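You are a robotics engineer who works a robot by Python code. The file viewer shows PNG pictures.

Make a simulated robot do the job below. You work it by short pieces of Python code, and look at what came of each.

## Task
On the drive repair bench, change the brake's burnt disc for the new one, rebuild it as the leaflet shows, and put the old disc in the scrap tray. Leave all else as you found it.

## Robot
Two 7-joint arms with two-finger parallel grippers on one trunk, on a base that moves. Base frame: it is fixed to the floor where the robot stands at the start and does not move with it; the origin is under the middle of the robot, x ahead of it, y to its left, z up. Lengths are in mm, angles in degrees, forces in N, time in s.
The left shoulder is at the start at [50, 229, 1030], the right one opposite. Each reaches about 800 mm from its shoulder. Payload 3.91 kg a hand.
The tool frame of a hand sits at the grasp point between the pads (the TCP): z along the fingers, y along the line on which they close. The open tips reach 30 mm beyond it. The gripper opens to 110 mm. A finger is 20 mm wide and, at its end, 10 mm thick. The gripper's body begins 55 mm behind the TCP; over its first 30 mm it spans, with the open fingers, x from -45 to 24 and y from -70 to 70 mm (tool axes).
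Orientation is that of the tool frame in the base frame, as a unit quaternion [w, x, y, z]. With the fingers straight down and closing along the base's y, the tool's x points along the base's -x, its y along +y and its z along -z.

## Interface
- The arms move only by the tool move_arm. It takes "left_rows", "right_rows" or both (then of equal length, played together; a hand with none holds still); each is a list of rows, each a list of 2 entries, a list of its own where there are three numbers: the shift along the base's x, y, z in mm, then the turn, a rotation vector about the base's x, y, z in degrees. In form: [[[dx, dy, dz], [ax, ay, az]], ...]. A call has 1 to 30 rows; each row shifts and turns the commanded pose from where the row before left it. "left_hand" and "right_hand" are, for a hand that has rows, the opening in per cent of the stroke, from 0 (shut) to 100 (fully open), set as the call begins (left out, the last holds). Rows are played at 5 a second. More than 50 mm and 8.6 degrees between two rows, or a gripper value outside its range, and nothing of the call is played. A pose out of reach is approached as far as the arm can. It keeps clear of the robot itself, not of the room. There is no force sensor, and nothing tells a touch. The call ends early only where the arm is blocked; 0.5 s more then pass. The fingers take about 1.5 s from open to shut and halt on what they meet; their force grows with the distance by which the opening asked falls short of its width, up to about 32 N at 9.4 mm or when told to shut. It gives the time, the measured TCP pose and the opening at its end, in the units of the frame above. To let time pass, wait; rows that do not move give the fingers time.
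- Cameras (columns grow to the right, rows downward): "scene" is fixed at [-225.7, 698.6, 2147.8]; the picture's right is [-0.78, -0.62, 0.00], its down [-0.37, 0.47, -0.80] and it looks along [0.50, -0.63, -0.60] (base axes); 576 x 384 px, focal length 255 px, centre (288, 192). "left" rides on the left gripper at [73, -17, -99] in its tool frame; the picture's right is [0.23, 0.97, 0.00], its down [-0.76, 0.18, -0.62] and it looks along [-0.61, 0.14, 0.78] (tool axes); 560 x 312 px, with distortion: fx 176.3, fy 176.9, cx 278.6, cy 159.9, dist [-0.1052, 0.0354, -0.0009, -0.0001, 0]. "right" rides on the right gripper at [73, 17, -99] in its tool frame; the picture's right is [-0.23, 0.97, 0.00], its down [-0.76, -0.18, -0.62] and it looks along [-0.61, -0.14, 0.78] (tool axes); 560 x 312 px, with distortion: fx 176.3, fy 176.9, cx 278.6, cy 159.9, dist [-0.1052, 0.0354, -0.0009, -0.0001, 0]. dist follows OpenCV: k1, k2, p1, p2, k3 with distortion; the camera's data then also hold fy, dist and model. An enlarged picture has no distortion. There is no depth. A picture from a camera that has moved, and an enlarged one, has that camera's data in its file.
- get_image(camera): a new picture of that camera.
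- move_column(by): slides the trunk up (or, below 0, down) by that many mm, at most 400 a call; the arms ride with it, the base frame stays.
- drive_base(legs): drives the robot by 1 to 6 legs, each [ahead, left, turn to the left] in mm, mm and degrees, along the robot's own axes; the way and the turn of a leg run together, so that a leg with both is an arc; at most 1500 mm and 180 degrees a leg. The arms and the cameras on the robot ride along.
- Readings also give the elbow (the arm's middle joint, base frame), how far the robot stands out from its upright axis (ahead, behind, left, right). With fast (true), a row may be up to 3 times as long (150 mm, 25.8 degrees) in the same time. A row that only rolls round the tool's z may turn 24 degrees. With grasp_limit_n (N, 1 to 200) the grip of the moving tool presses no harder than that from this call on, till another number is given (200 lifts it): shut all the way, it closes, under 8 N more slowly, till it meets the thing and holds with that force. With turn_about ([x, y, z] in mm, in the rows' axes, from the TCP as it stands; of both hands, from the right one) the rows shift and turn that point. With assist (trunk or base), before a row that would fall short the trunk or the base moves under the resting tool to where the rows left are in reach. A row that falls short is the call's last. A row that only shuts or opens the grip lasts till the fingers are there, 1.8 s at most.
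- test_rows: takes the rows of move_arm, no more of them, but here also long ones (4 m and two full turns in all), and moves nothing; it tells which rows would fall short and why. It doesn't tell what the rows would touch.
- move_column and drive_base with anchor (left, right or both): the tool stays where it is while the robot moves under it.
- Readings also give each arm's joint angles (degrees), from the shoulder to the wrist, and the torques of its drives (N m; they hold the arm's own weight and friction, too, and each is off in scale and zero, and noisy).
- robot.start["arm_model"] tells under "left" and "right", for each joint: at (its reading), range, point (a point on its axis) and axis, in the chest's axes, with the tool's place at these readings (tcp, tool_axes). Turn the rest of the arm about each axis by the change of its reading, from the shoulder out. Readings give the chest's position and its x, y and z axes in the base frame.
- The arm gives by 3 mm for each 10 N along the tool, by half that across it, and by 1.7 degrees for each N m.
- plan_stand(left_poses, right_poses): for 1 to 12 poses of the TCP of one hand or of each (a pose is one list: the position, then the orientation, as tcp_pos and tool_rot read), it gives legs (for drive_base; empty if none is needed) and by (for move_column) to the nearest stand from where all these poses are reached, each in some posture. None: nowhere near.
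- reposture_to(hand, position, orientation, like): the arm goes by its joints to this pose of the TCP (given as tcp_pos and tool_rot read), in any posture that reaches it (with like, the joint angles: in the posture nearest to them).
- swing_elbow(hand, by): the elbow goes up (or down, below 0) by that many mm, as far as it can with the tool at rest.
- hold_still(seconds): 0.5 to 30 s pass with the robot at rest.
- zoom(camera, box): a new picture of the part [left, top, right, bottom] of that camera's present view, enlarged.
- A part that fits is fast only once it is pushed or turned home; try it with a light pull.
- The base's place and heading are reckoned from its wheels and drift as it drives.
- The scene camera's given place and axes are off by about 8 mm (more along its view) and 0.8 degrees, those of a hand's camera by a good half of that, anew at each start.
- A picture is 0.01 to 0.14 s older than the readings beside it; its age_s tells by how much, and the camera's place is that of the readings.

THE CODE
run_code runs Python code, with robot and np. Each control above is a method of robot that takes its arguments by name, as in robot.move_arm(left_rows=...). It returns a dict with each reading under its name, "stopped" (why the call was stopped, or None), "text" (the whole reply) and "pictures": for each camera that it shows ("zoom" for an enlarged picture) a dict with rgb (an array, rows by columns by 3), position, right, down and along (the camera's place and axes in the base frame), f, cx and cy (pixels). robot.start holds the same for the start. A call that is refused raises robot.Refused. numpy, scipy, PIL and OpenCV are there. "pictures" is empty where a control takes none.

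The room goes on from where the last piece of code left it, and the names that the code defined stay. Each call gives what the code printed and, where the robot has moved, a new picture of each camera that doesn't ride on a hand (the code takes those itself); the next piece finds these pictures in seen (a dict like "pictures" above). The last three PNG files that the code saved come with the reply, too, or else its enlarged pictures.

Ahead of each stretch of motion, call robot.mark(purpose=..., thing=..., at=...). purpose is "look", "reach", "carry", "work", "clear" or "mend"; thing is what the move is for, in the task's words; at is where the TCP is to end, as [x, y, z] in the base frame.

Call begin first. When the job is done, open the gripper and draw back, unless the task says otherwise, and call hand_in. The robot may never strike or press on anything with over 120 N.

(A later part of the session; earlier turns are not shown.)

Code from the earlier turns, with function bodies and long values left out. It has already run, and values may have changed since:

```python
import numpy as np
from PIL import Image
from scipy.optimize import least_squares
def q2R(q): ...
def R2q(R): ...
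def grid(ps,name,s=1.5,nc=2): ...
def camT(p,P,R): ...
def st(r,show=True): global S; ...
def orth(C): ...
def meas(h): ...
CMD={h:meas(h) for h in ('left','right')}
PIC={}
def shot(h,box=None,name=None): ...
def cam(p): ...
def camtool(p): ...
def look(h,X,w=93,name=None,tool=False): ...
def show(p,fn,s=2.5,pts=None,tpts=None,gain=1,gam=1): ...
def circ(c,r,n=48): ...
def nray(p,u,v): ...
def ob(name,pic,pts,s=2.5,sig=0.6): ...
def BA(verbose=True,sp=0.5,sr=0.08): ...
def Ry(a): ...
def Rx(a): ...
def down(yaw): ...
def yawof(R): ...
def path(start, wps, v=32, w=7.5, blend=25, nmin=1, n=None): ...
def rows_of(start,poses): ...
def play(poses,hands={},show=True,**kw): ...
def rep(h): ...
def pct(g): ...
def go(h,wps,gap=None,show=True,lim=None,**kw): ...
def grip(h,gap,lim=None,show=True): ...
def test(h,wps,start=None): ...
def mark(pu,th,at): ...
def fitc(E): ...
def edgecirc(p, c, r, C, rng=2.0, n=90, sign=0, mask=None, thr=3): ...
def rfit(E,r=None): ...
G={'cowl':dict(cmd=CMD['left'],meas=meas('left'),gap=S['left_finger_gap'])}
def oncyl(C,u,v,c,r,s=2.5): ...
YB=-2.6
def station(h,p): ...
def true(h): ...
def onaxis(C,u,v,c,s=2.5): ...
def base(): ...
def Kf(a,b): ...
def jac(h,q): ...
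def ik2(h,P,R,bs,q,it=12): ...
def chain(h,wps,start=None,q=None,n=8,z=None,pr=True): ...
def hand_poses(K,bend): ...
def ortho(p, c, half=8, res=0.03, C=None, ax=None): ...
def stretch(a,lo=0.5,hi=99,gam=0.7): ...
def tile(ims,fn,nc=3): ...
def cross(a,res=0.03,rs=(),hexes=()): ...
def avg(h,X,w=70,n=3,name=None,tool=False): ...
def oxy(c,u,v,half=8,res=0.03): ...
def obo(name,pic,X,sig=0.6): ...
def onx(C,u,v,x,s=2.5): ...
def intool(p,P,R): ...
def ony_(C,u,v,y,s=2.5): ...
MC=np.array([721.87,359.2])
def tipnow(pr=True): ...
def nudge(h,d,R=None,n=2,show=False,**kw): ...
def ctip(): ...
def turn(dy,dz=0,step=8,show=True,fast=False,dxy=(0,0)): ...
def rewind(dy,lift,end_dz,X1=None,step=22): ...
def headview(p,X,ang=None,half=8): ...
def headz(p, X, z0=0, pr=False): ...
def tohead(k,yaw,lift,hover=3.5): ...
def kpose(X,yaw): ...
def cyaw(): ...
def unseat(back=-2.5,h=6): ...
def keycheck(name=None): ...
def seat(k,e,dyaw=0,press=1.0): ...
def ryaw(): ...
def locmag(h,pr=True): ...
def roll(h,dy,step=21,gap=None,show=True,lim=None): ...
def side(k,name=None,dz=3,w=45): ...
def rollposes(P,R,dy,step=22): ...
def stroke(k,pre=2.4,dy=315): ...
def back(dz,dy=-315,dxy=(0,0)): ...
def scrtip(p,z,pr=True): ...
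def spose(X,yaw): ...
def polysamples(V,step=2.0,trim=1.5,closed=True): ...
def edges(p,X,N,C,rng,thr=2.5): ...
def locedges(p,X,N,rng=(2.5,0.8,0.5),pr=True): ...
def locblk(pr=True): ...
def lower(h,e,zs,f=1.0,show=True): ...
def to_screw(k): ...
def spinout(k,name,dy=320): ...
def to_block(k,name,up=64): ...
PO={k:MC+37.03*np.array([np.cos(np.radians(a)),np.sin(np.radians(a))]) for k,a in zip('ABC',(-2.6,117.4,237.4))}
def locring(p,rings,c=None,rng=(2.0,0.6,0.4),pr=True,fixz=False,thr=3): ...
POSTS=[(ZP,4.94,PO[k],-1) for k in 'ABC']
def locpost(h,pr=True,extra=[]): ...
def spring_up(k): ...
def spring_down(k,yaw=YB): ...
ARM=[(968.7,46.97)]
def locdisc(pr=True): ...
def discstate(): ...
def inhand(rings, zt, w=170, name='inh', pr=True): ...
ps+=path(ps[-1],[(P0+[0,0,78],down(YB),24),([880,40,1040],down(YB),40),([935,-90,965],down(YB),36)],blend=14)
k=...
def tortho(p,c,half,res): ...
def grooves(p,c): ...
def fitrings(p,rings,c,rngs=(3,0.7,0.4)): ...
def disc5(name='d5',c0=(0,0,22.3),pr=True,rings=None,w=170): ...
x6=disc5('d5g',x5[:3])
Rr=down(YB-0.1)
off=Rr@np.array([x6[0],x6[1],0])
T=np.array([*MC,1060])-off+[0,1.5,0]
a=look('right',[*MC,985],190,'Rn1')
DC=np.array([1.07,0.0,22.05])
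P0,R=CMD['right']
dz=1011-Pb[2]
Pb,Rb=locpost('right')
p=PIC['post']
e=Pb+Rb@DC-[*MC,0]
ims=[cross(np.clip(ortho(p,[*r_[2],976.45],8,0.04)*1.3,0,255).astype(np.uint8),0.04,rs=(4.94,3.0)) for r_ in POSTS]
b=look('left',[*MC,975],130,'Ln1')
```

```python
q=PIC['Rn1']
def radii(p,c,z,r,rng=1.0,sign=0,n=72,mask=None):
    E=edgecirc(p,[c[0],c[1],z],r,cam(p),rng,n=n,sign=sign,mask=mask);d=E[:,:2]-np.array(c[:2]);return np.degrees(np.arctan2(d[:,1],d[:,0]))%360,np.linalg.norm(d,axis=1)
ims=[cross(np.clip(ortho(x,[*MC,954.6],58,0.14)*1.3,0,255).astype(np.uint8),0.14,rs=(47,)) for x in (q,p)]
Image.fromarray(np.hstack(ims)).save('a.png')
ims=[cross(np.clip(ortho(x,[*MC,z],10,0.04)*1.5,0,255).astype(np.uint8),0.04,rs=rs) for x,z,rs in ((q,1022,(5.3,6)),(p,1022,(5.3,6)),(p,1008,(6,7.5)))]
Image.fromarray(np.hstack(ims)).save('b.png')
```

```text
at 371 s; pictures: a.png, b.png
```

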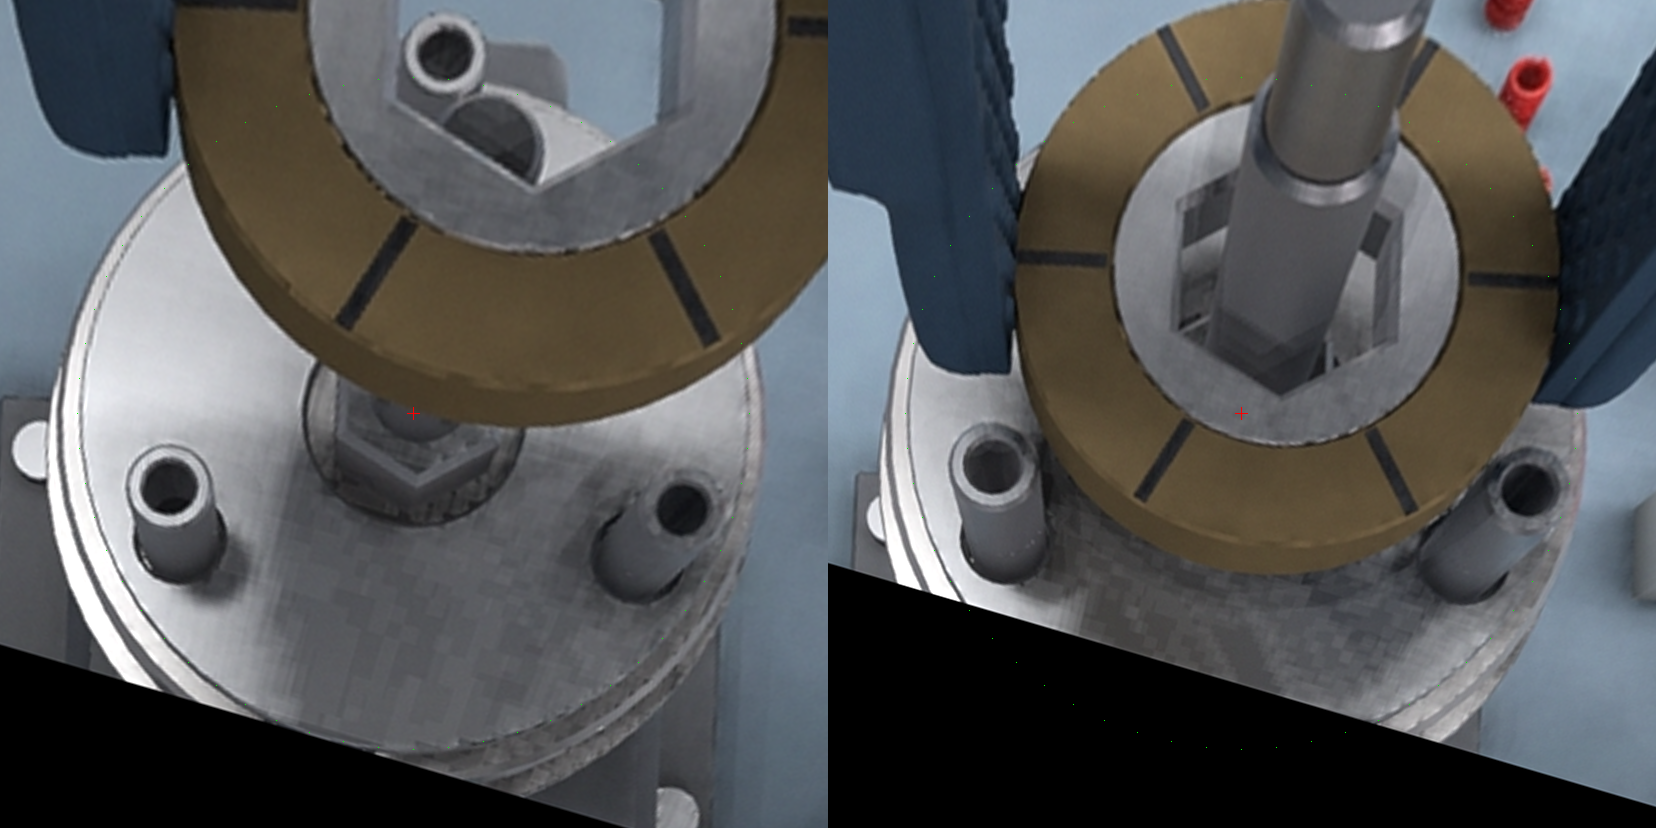

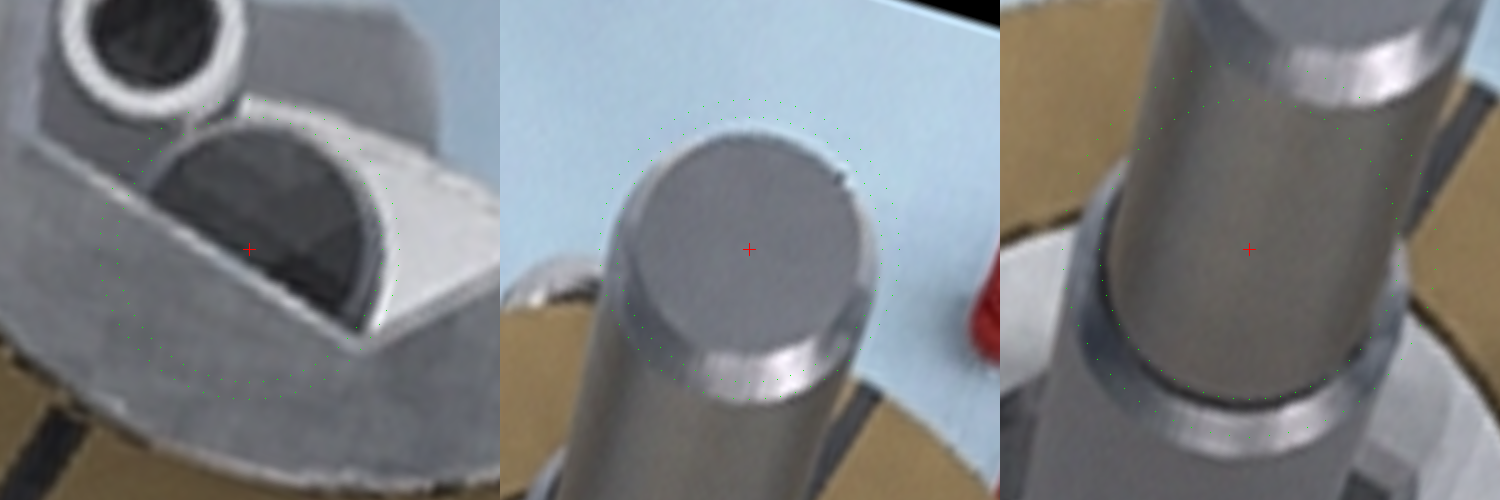

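```python
P0,R=CMD['right']
mark('carry','new disc',[*MC,985])
dz=995.5-(Pb[2]+0.3)
play({'right':[(P0+np.array([1.1,0,0])*f+[0,0,dz*g],R) for f,g in ((1,0.08),(1,0.35),(1,0.75),(1,1))]})
BORE=[(976.45,3.35,r_[2],1) for r_ in POSTS[1:]]
SHT=[(1022.2,4.55,MC,0)]
p=look('right',[*MC,985],215,'post');Pb,Rb=locring(p,POSTS[1:]+SHT+[(954.6,47,MC,0)],rng=(1.2,0.6,0.4));e=Pb+Rb@DC-[*MC,0];print('disc err',e,'yaw',yawof(Rb))
ims=[cross(np.clip(ortho(p,[*r_[2],976.45],8,0.04)*1.3,0,255).astype(np.uint8),0.04,rs=(4.94,3.0)) for r_ in POSTS[1:]]+[cross(np.clip(ortho(p,[*MC,1022.2],8,0.04)*1.3,0,255).astype(np.uint8),0.04,rs=(4.55,))]
ims.append(cross(np.clip(ortho(p,[*MC,963],20,0.1)*1.8,0,255).astype(np.uint8),0.1,hexes=[(22,YB),(20,YB)]))
Image.fromarray(np.hstack(ims)).save('a.png')
b=look('left',[*MC,968],110,'Ln1');grid([p,b],'b.png',1.6,2)
```

```text
t371.7 right P[722.9 360.2 992.6] err[-1.02 -1.88 -0.69] rerr[ 0.11 -0.   -0.39] yaw-3.1 gap58.6 q[84.9, -4.7, -87.4, 86.5, -95.5, 92.7, -75.9] tq[13.54, -1.66, 6.7, 0.15, -0.17, -0.07, 0.16] cz1198.8
loc right true-cmd [-0.29 -2.66  1.38] true-read [ 0.37 -0.78  0.84] n 116 med 0.083
disc err [  0.71   0.3  972.62] yaw -2.980535600042087
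at 372 s; pictures: scene, a.png, b.png
```

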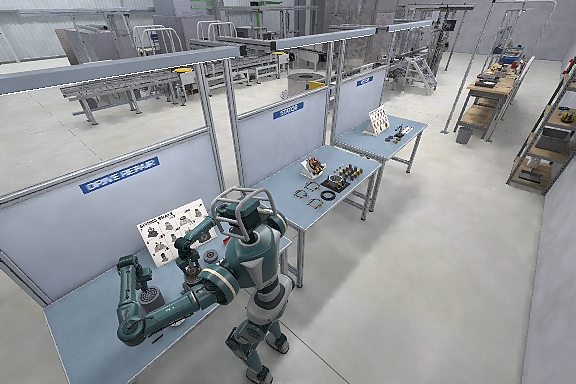

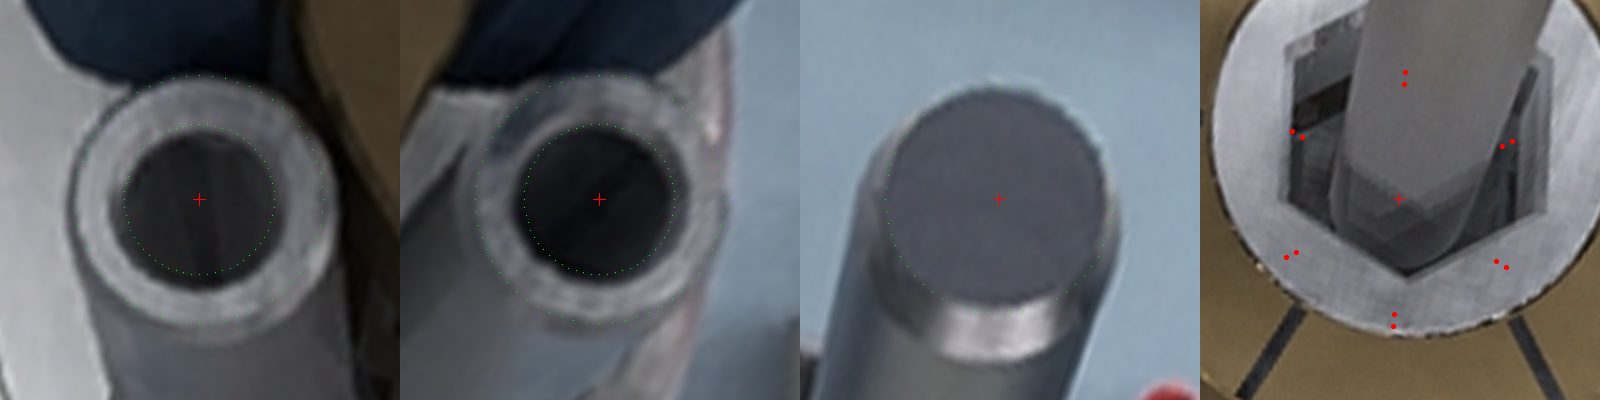

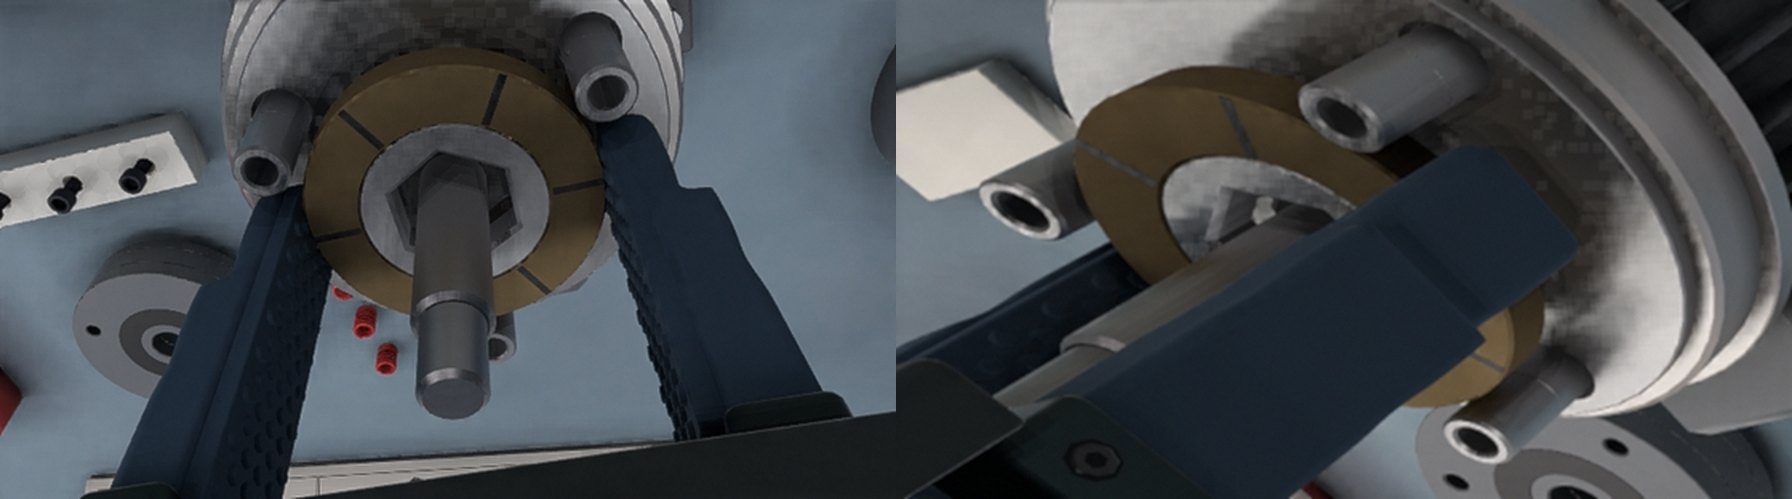

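```python
def locm(pr=True,extra=[]):
    p=look('right',[*MC,985],215,'post');return locring(p,POSTS[1:]+SHT+[(954.6,47,MC,0)]+extra,rng=(1.2,0.6,0.4),pr=pr)
P0,R=CMD['right']
mark('work','new disc',[*MC,985])
play({'right':[(P0+np.array([-0.45,-0.15,0])*f+[0,0,z],R) for f,z in ((1,-0.8),(1,-2),(1,-3.5),(1,-5))]})
Pb,Rb=locm();x8=disc5('d5i',DC);print('disc',Pb+Rb@x8[:3]-[*MC,0])
show(PIC['d5i'],'a.png',2)
```

```text
t372.9 right P[723.2 359.5 989.6] err[-0.27 -2.43  1.31] rerr[ 0.    0.   -0.39] yaw-3.1 gap58.6 q[84.5, -4.7, -87.8, 86.4, -95.8, 92.3, -76.0] tq[12.85, -1.03, 6.72, 0.5, -0.17, -0.13, 0.11] cz1198.8
loc right true-cmd [-0.32 -2.53  1.69] true-read [ 0.19 -0.07  0.32] n 135 med 0.091
disc5 [ 1.36  0.08 21.78 -0.12 -0.  ] 195 0.061 hex 0.04
disc [ -0.07   0.36 968.2 ]
at 373 s; pictures: scene, a.png
```

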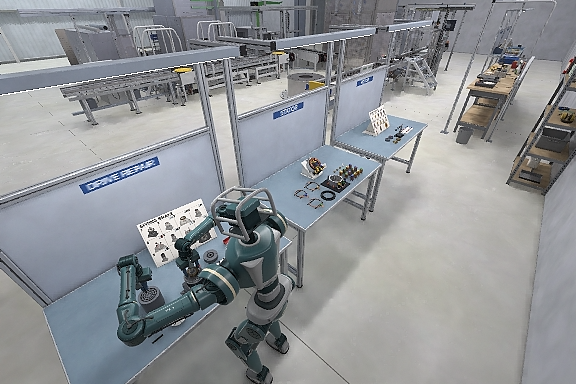

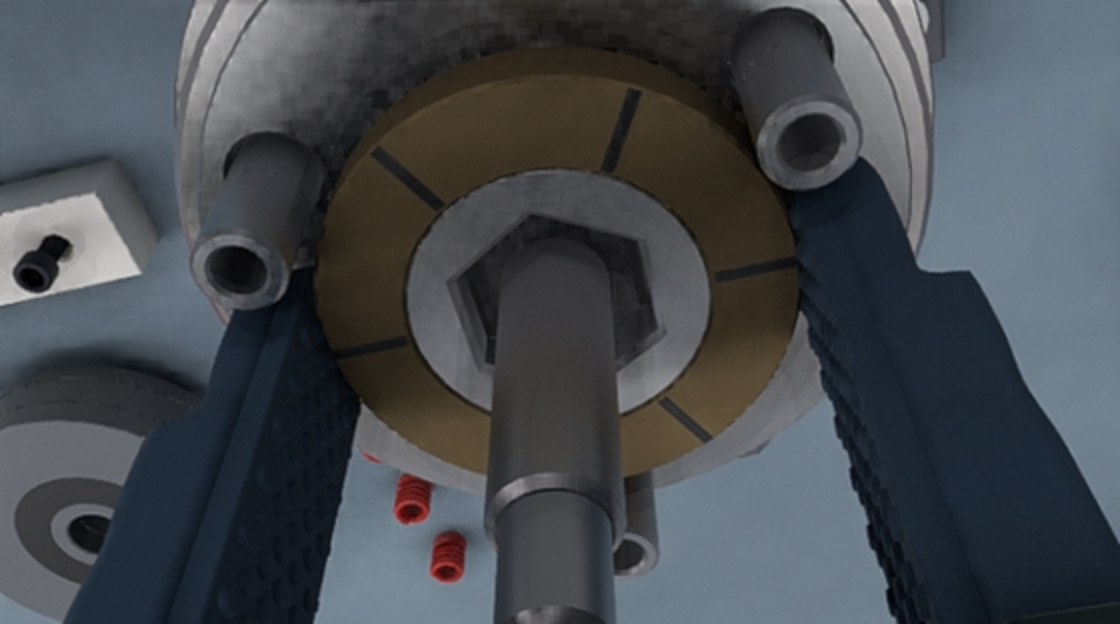

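```python
P0,R=CMD['right']
play({'right':[(P0+np.array([0,-0.1,0])+[0,0,z],R) for z in (-1.5,-3.5,-5.5,-7,-7.7)]})
Pb,Rb=locm();x8=disc5('d5j',DC);print('disc',Pb+Rb@x8[:3]-[*MC,0])
b=look('left',[*MC,962],110,'Ln2')
grid([PIC['d5j'],PIC['disc_grip'],b,PIC['Ldisc']],'a.png',1.6,2)
```

```text
t374.2 right P[723.4 360.2 983.7] err[-0.07 -1.63  3.11] rerr[ 0.11 -0.   -0.39] yaw-3.1 gap58.6 q[84.0, -4.7, -88.3, 86.4, -96.2, 91.8, -76.0] tq[11.3, -1.71, 5.2, -0.01, -0.12, -0.21, 0.08] cz1198.9
loc right true-cmd [-0.65 -2.44  3.92] true-read [ 0.31 -0.19  0.61] n 112 med 0.093
disc5 [ 1.3   0.07 21.85 -0.14 -0.19] 192 0.057 hex 0.05
disc [ -0.34   0.36 962.65]
at 374 s; pictures: scene, a.png
```

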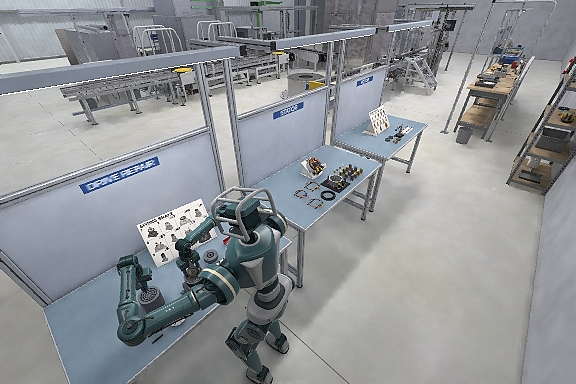

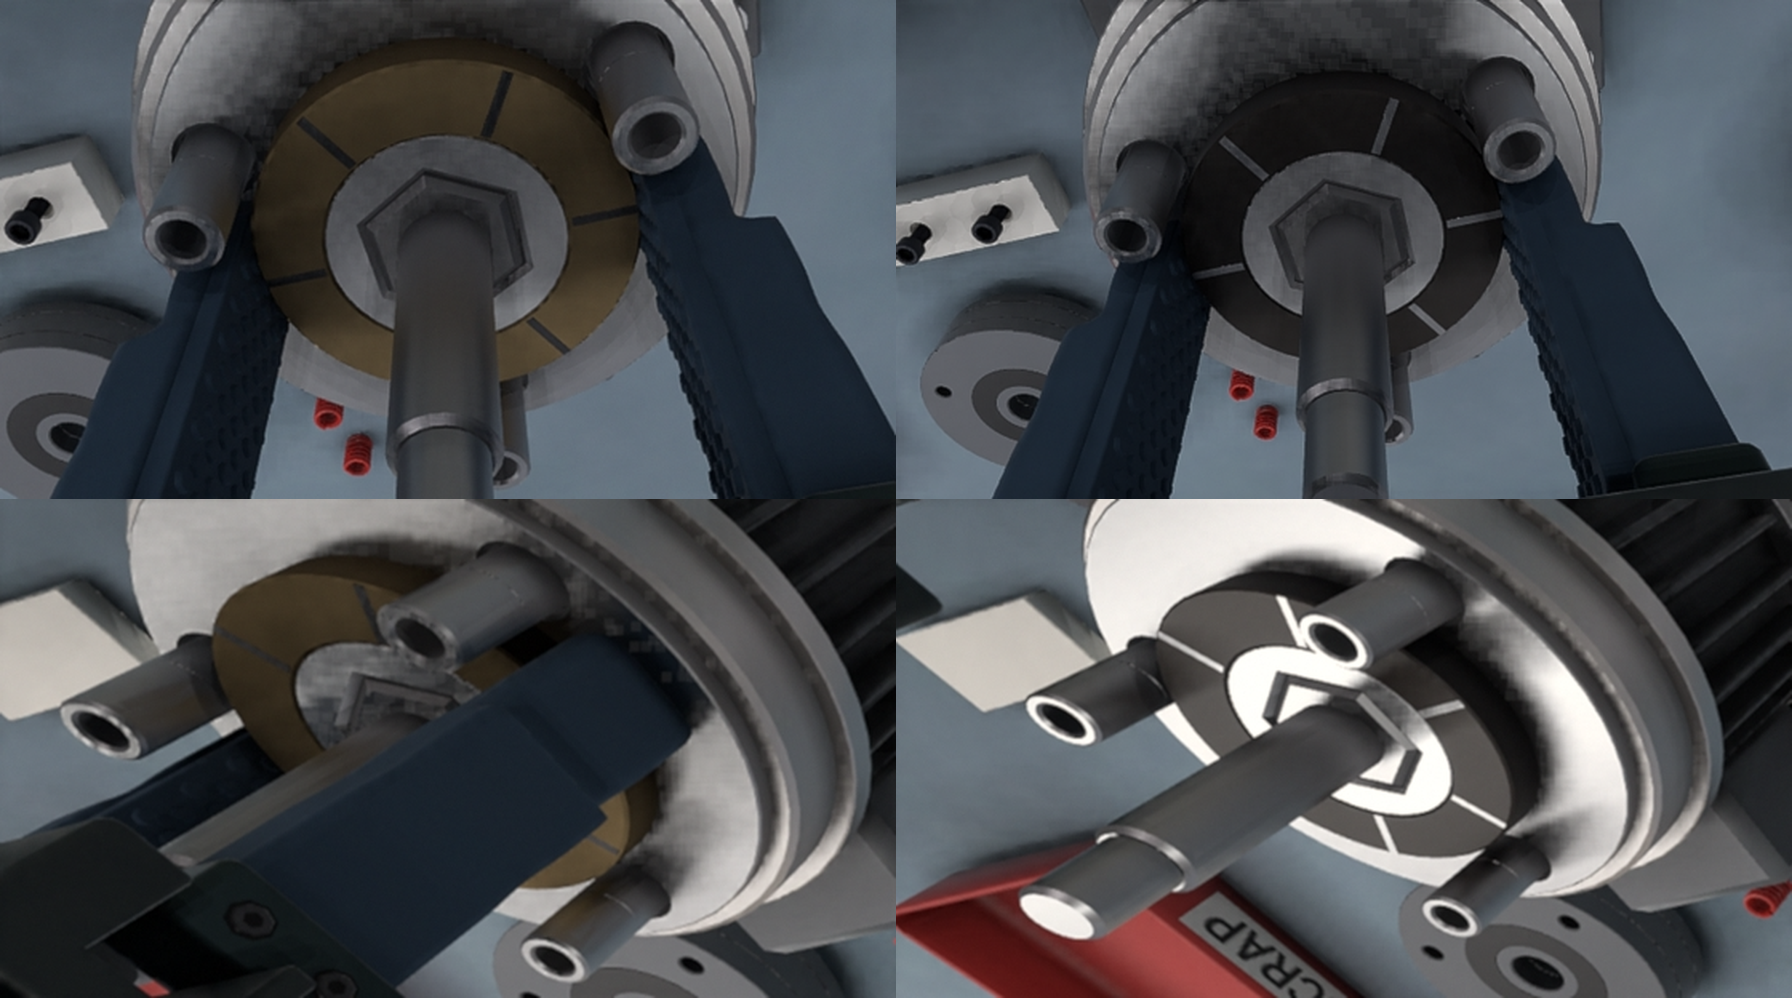

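```python
P0,R=CMD['right'];G['disc_home']=(P0.copy(),R.copy())
mark('work','new disc',P0+[0,0,5.3])
play({'right':[(P0+[0,0,z],R) for z in (2.5,4.3,5.3)]})
Pb,Rb=locm();x8=disc5('d5k',DC);print('disc',Pb+Rb@x8[:3]-[*MC,0])
grid([PIC['d5j'],PIC['d5k']],'a.png',1.6,2)
```

```text
t375.1 right P[722.9 358.3 989. ] err[-0.57 -3.53  3.11] rerr[ 0.11 -0.   -0.39] yaw-3.1 gap58.6 q[84.4, -4.6, -88.0, 86.5, -95.9, 92.1, -75.9] tq[13.71, -1.25, 6.54, 0.13, -0.03, 0.09, 0.09] cz1198.8
loc right true-cmd [-0.74 -2.52  2.88] true-read [ 0.05  0.51 -0.17] n 96 med 0.092
disc5 [ 1.29  0.07 21.87 -0.16 -0.18] 197 0.059 hex 0.04
disc [ -0.4    0.26 966.9 ]
at 375 s; pictures: scene, a.png
```

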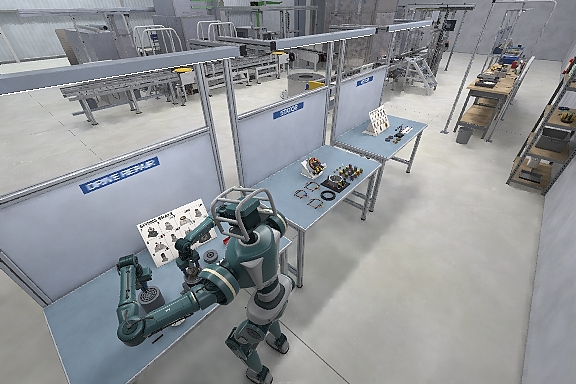

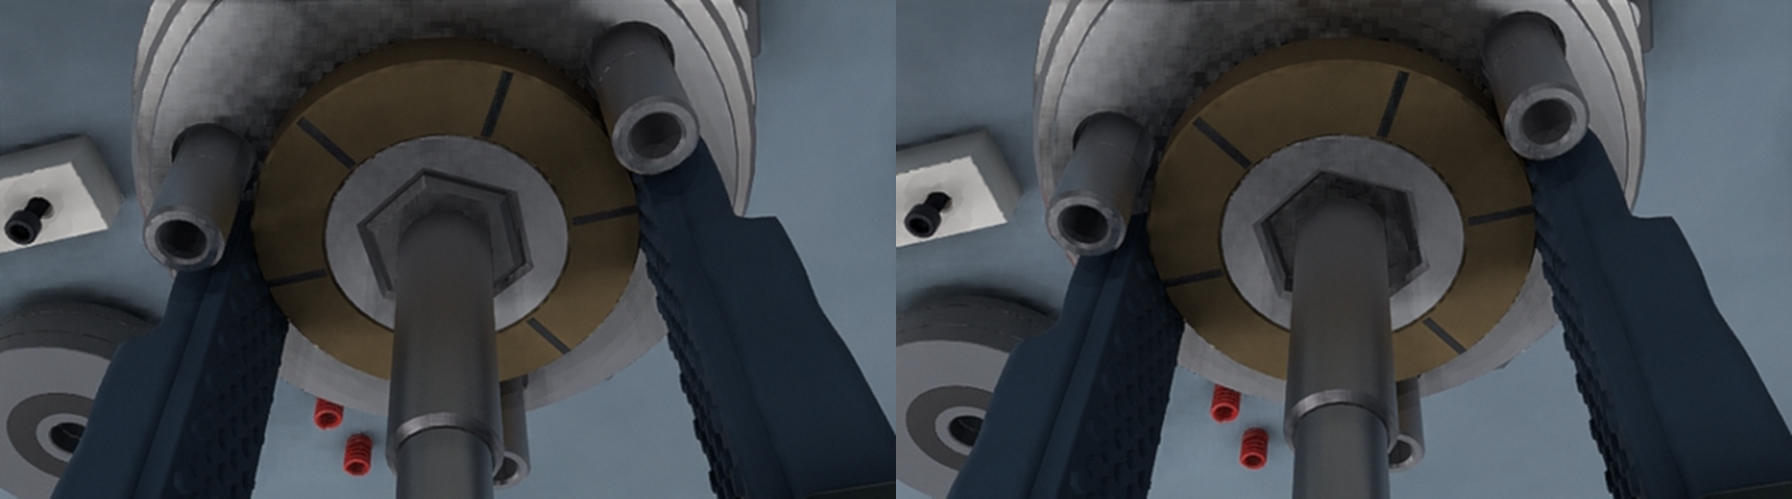

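```python
P0,R=G['disc_home']
mark('work','new disc',P0)
play({'right':[(P0+[0,0,z],R) for z in (3,1,-1,-2.5)]})
Pb,Rb=locm();x8=disc5('d5k',DC);print('disc',Pb+Rb@x8[:3]-[*MC,0])
play({'right':[(P0+[0,0,z],R) for z in (0,1.0)]})
Pb,Rb=locm();x8=disc5('d5l',DC);print('disc',Pb+Rb@x8[:3]-[*MC,0])
```

```text
t376.1 right P[722.4 358.4 985.4] err[-1.07 -3.43  7.31] rerr[ 0.11 -0.   -0.39] yaw-3.1 gap58.6 q[84.0, -4.6, -88.3, 86.4, -96.3, 91.7, -76.0] tq[9.01, -0.51, 2.89, 0.69, 0.08, 0.15, 0.13] cz1199.0
loc right true-cmd [-0.58 -2.45  6.28] true-read [ 0.23  0.29 -0.37] n 112 med 0.078
disc5 [ 1.3   0.07 21.85 -0.13 -0.19] 195 0.063 hex 0.04
disc [ -0.25   0.36 962.51]
t376.7 right P[722.4 358.4 985.4] err[-1.07 -3.43  3.81] rerr[ 0.11 -0.   -0.39] yaw-3.1 gap58.6 q[84.0, -4.7, -88.3, 86.4, -96.2, 91.7, -76.0] tq[12.81, -1.83, 5.8, 0.14, -0.02, -0.05, 0.11] cz1198.6
loc right true-cmd [-0.58 -2.43  2.75] true-read [ 0.23  0.28 -0.39] n 122 med 0.078
disc5 [ 1.3   0.08 21.86 -0.07 -0.17] 194 0.064 hex 0.05
disc [ -0.25   0.37 962.49]
at 377 s; pictures: scene, 943_zoom.png, 946_zoom.png, 948_zoom.png
```

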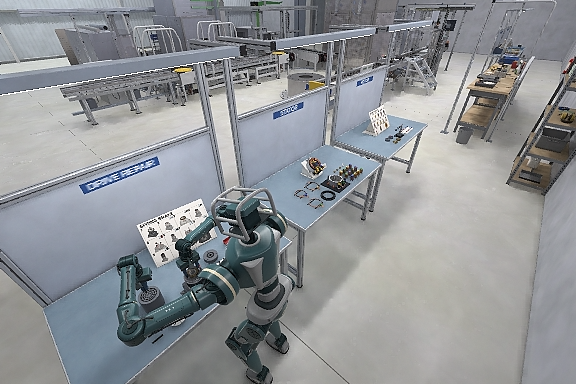

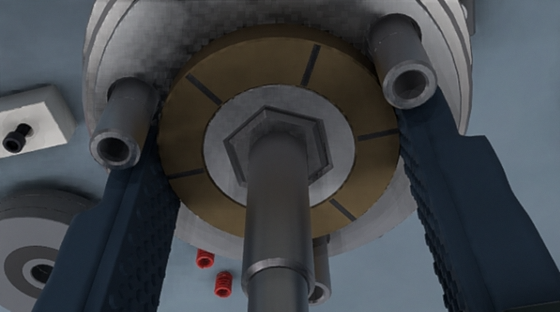

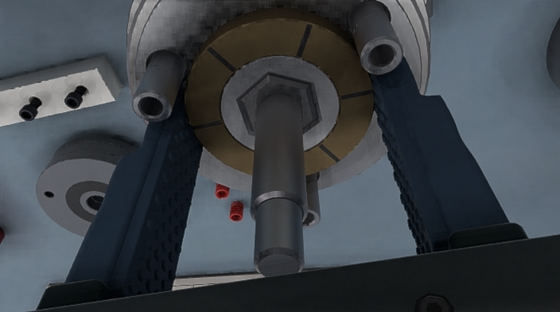

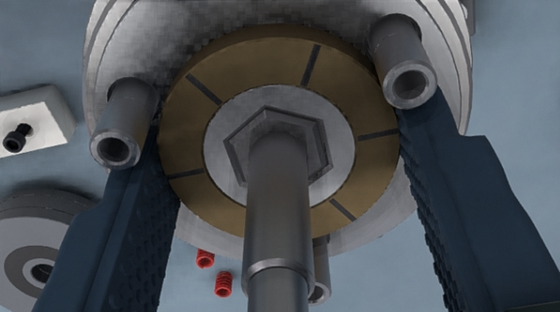

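```python
CMD['right']=(CMD['right'][0]+[0,-2.2,1.0],CMD['right'][1]);CMD['left']=(CMD['left'][0]+[-0.3,-1.2,-1.2],CMD['left'][1])
print(G['arm_rest'],ARM)
P0,R=CMD['right']
mark('clear','new disc',P0+[0,0,72])
grip('right',70,show=False)
AR=np.array(G['arm_rest'][0] if isinstance(G['arm_rest'],tuple) else G['arm_rest'],float)
ps=path(CMD['right'],[(P0+[0,0,30],R,16),(P0+[0,0,76],R,28),([655,250,1040],down(YB)),([AR[0],AR[1],930],down(YB)),([AR[0],AR[1],AR[2]+22],down(YB),26)],blend=10)
k=[i for i,p_ in enumerate(ps) if p_[0][2]>1030][0]+1
chain('right',[([655,250,1040],down(YB)),([AR[0],AR[1],930],down(YB)),(AR,down(YB))])
print(np.array([p_[0] for p_ in ps]),k)
```

```text
{'cmd': (array([634.5, 197.6, 832.8]), array([[-1.  ,  0.05, -0.  ],
       [ 0.05,  1.  , -0.  ],
       [ 0.  , -0.  , -1.  ]]))} [(968.7, 46.97)]
Traceback (most recent call last):
  File "code145", line 7, in <module>
    AR=np.array(G['arm_rest'][0] if isinstance(G['arm_rest'],tuple) else G['arm_rest'],float)
TypeError: float() argument must be a string or a real number, not 'dict'
at 377 s; pictures: scene
```

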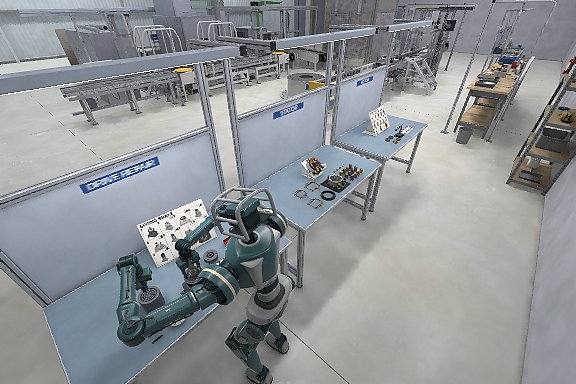

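```python
AR=G['arm_rest']['cmd'][0].copy();P0,R=CMD['right']
q,em,mm=chain('right',[([655,250,1040],down(YB)),([AR[0],AR[1],930],down(YB)),(AR,down(YB))])
assert em<1
mark('reach','armature plate',AR)
go('right',[(P0+[0,0,30],R,16),(P0+[0,0,80],R,28),([655,235,1050],down(YB)),([AR[0],AR[1],930],down(YB)),([AR[0],AR[1],AR[2]+22],down(YB),26)],blend=10,gap=107)
c=inhand([(0,46.97,0)],44,w=230,name='arm_pre')
b=look('left',[*MC,962],110,'Ln3')
grid([PIC['arm_pre'],PIC['arm_left'],b,PIC['Ldisc']],'a.png',1.6,2)
```

```text
[ 95.  11. -88. 119. -84.  91. -59.] err 0.0 margin 20 elbow [ 777.9   -24.4  1225.43]
[  84.   18. -103.  129. -103.   82.  -55.] err 0.0 margin 15 elbow [ 776.4   -63.67 1165.03]
[  74.   17. -113.  121. -118.   75.  -57.] err 0.0 margin 16 elbow [ 765.66  -58.53 1110.08]
t380.9 right P[633.4 198.1 854.7] err[-1.1  0.5 -0.1] rerr[ 0.    0.   -0.49] yaw-3.1 gap107.5 q[71.5, 18.9, -107.0, 122.8, -117.5, 81.2, -58.2] tq[10.49, -0.61, 4.98, 2.16, -0.18, -0.08, 0.05] cz1200.5
in hand [-1.76 -1.05 41.61] 102 0.049
at 381 s; pictures: scene, a.png
```

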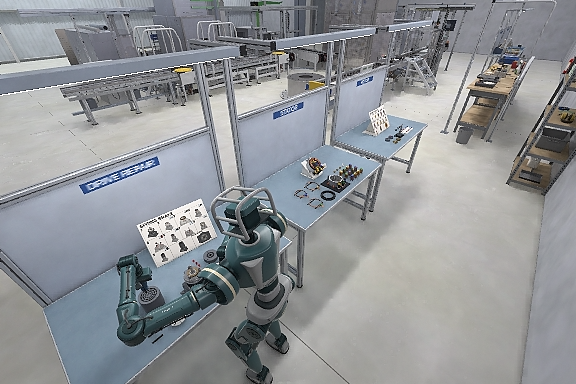

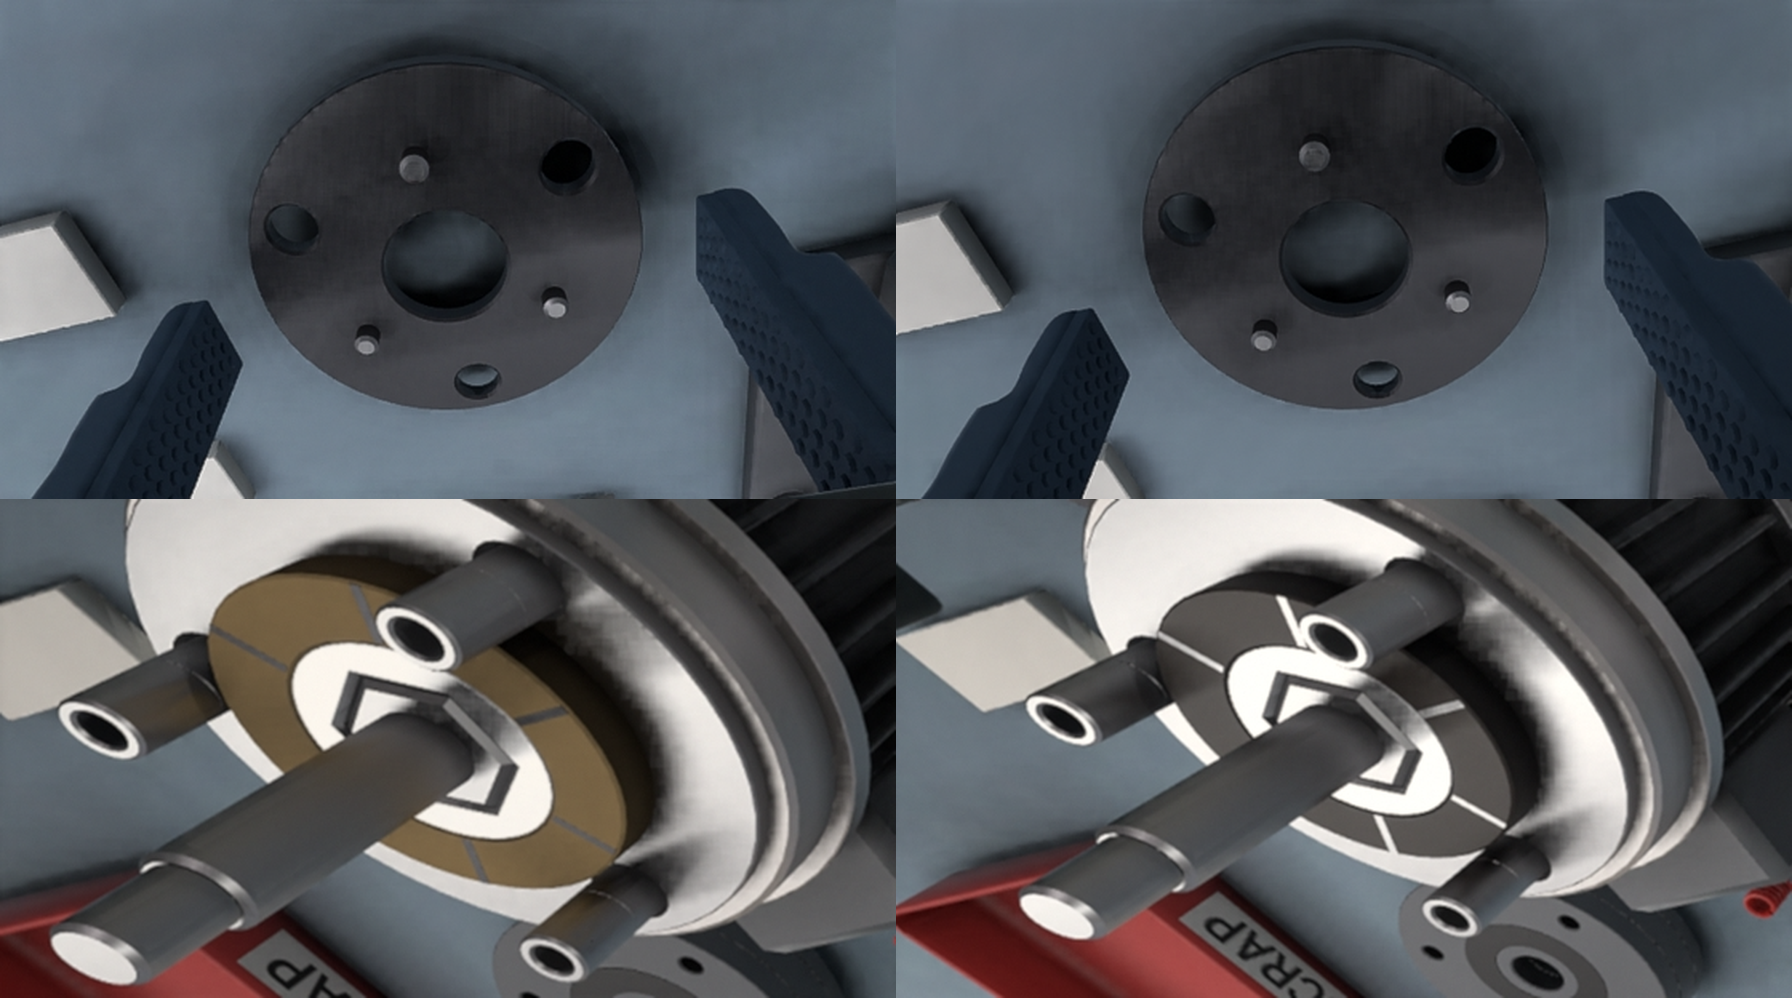

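```python
def circfit(p,C,c,r,rng=1.2,sign=0,n=48,mask=None,thr=2):
    c=np.array(c,float)
    for rg in (rng,0.5,0.35):
        E=edgecirc(p,c,r,C,rg,n=n,sign=sign,mask=mask,thr=thr)
        so=least_squares(lambda x:np.r_[np.linalg.norm(E[:,:2]-x[:2],axis=1)-x[2]],[c[0],c[1],r],loss='cauchy',f_scale=0.08);c[:2]=so.x[:2];r=so.x[2]
    return c,r,len(E),np.median(np.abs(so.fun))
p=PIC['arm_pre']
ims=[]
for a in (180,60,300):
    h=c+37.03*np.array([np.cos(np.radians(a)),np.sin(np.radians(a)),0])
    ims.append(cross(np.clip(tortho(p,h,10,0.05)*3,0,255).astype(np.uint8),0.05,rs=(6.0,)))
ims.append(cross(np.clip(tortho(p,c,20,0.1)*3,0,255).astype(np.uint8),0.1,rs=(15.0,)))
Image.fromarray(np.hstack(ims)).save('a.png')
P0,R=CMD['right'];d=R@np.array([c[0],c[1],0])*0.85;dz=19.9-c[2]
mark('reach','armature plate',P0+d+[0,0,dz])
play({'right':[(P0+d*f+[0,0,dz*g],R) for f,g in ((0.7,0.2),(1,0.55),(1,0.85),(1,1))]})
c=inhand([(0,46.97,0)],20,w=250,name='arm_pre2')
```

```text
t382.1 right P[636.4 195.5 834.2] err[ 0.44 -1.14  1.11] rerr[ 0.    0.   -0.49] yaw-3.1 gap107.5 q[69.7, 19.2, -108.9, 120.6, -120.2, 79.2, -59.3] tq[9.72, -0.93, 4.86, 2.17, -0.17, -0.09, 0.05] cz1200.5
in hand [ 0.28  0.84 21.03] 88 0.048
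at 382 s; pictures: scene, a.png
```

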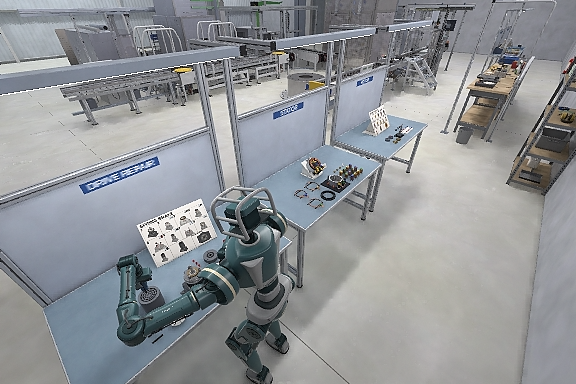

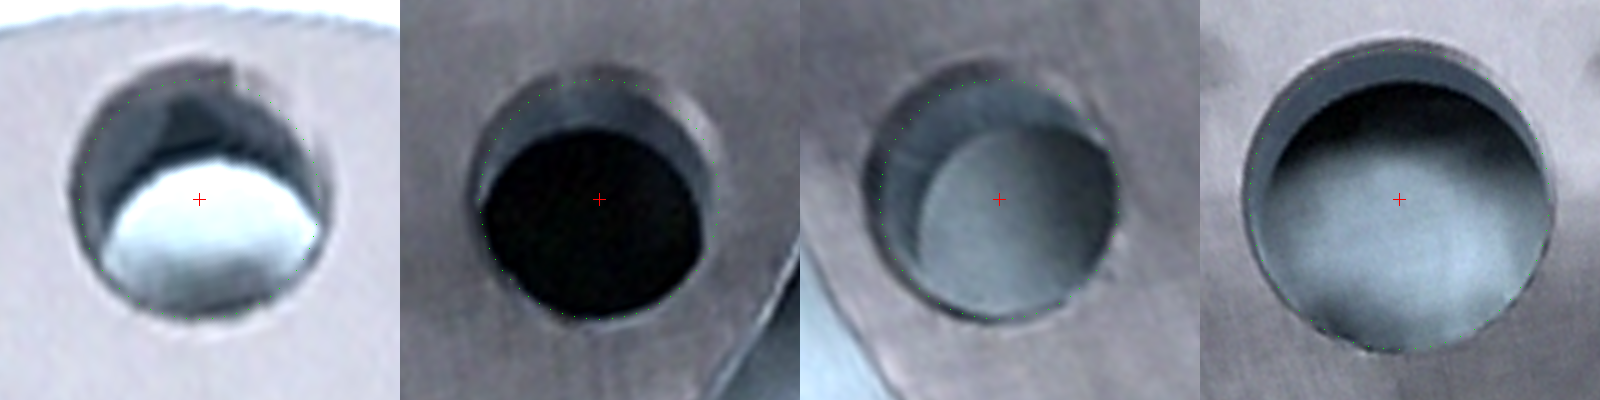

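```python
mark('reach','armature plate',CMD['right'][0])
grip('right',0)
c=inhand([(0,46.97,0)],21,w=250,name='arm_g')
P0,R=CMD['right']
mark('carry','armature plate',[*MC,990])
play({'right':[(P0+[0,0,z],R) for z in (2,6,12)]})
c=inhand([(0,46.97,0)],21,w=250,name='arm_g2')
p=PIC['arm_g2'];C=camtool(p);H=[]
for a in (180,60,300):
    h=c+37.03*np.array([np.cos(np.radians(a)),np.sin(np.radians(a)),0])
    r_=circfit(p,C,h,6.6,0.8);H.append(r_[0]);print(r_, (np.degrees(np.arctan2(*(r_[0]-c)[[1,0]]))-a+180)%360-180, np.linalg.norm(r_[0]-c))
print(np.mean(H,0))
show(p,'a.png',2,gain=1.8)
```

```text
t383.2 right P[636.7 195.  834.1] err[ 0.74 -1.64  1.01] rerr[ 0.11 -0.   -0.49] yaw-3.1 gap93.2 q[69.7, 19.4, -109.0, 120.6, -120.2, 79.1, -59.4] tq[10.37, -1.59, 4.94, 2.06, 0.07, 0.12, 0.05] cz1200.5
in hand [ 0.29  0.04 20.76] 86 0.044
t384.2 right P[637.8 194.9 844.8] err[ 1.84 -1.74 -0.29] rerr[ 0.11 -0.   -0.49] yaw-3.1 gap93.2 q[70.8, 19.6, -107.9, 122.0, -118.8, 80.1, -59.0] tq[11.24, -1.11, 5.74, 2.84, -0.05, 0.03, 0.1] cz1200.5
in hand [ 0.28  0.04 20.75] 107 0.051
(array([-37.25,   0.17,  20.75]), np.float64(6.620201319670914), 35, np.float64(0.05206202668404014)) -0.19830877756177756 37.527869377989646
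(array([18.61, 32.13, 20.75]), np.float64(6.668830335782607), 36, np.float64(0.04454563598437389)) 0.2624832153493344 36.95028065157923
(array([ 18.36, -32.22,  20.75]), np.float64(6.730396997333428), 40, np.float64(0.047270975139378724)) -0.7395179967673471 36.97954595632628
[-0.09  0.03 20.75]
at 384 s; pictures: scene, a.png
```

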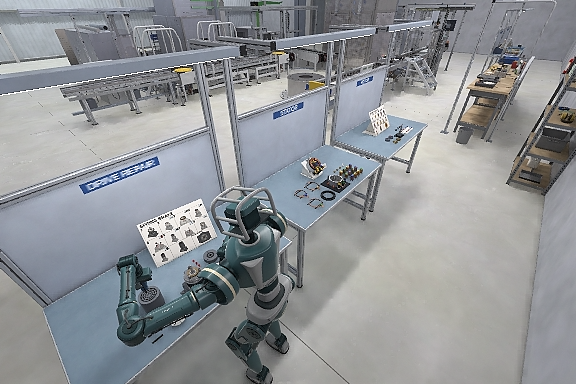

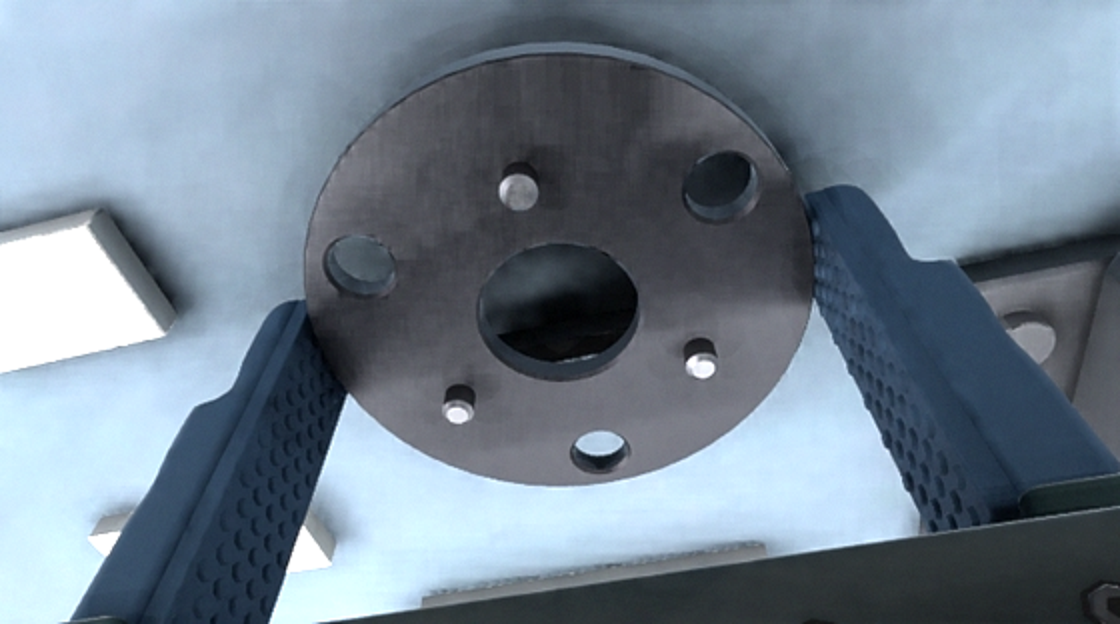

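```python
AC=np.array([0.1,0.04,20.9]);Ra=down(-2.4)
P0,R=CMD['right'];T=np.array([*MC,1007.5])-Ra@np.array([AC[0],AC[1],0])+[0.4,0.4,0]
go('right',[([P0[0],P0[1],930],R,30),([655,235,1050],Ra),(T+[-3,-8,58],Ra),(T+[0,0,48],Ra,12),(T+[0,0,20],Ra,16),(T,Ra,12)],blend=8)
p=look('right',[*MC,985],250,'am1');b=look('left',[*MC,975],130,'Lam1')
show(p,'a.png',2,gain=1.6);show(b,'b.png',2,gain=1.3)
```

```text
t388.0 right P[ 722.2  358.2 1008.2] err[-0.17 -1.36  0.7 ] rerr[ 0.11 -0.12 -0.12] yaw-2.5 gap93.2 q[88.1, -4.4, -88.5, 87.1, -92.0, 91.5, -75.9] tq[14.55, -0.68, 7.58, -0.12, -0.03, 0.05, 0.14] cz1200.5
at 388 s; pictures: scene, a.png, b.png
```

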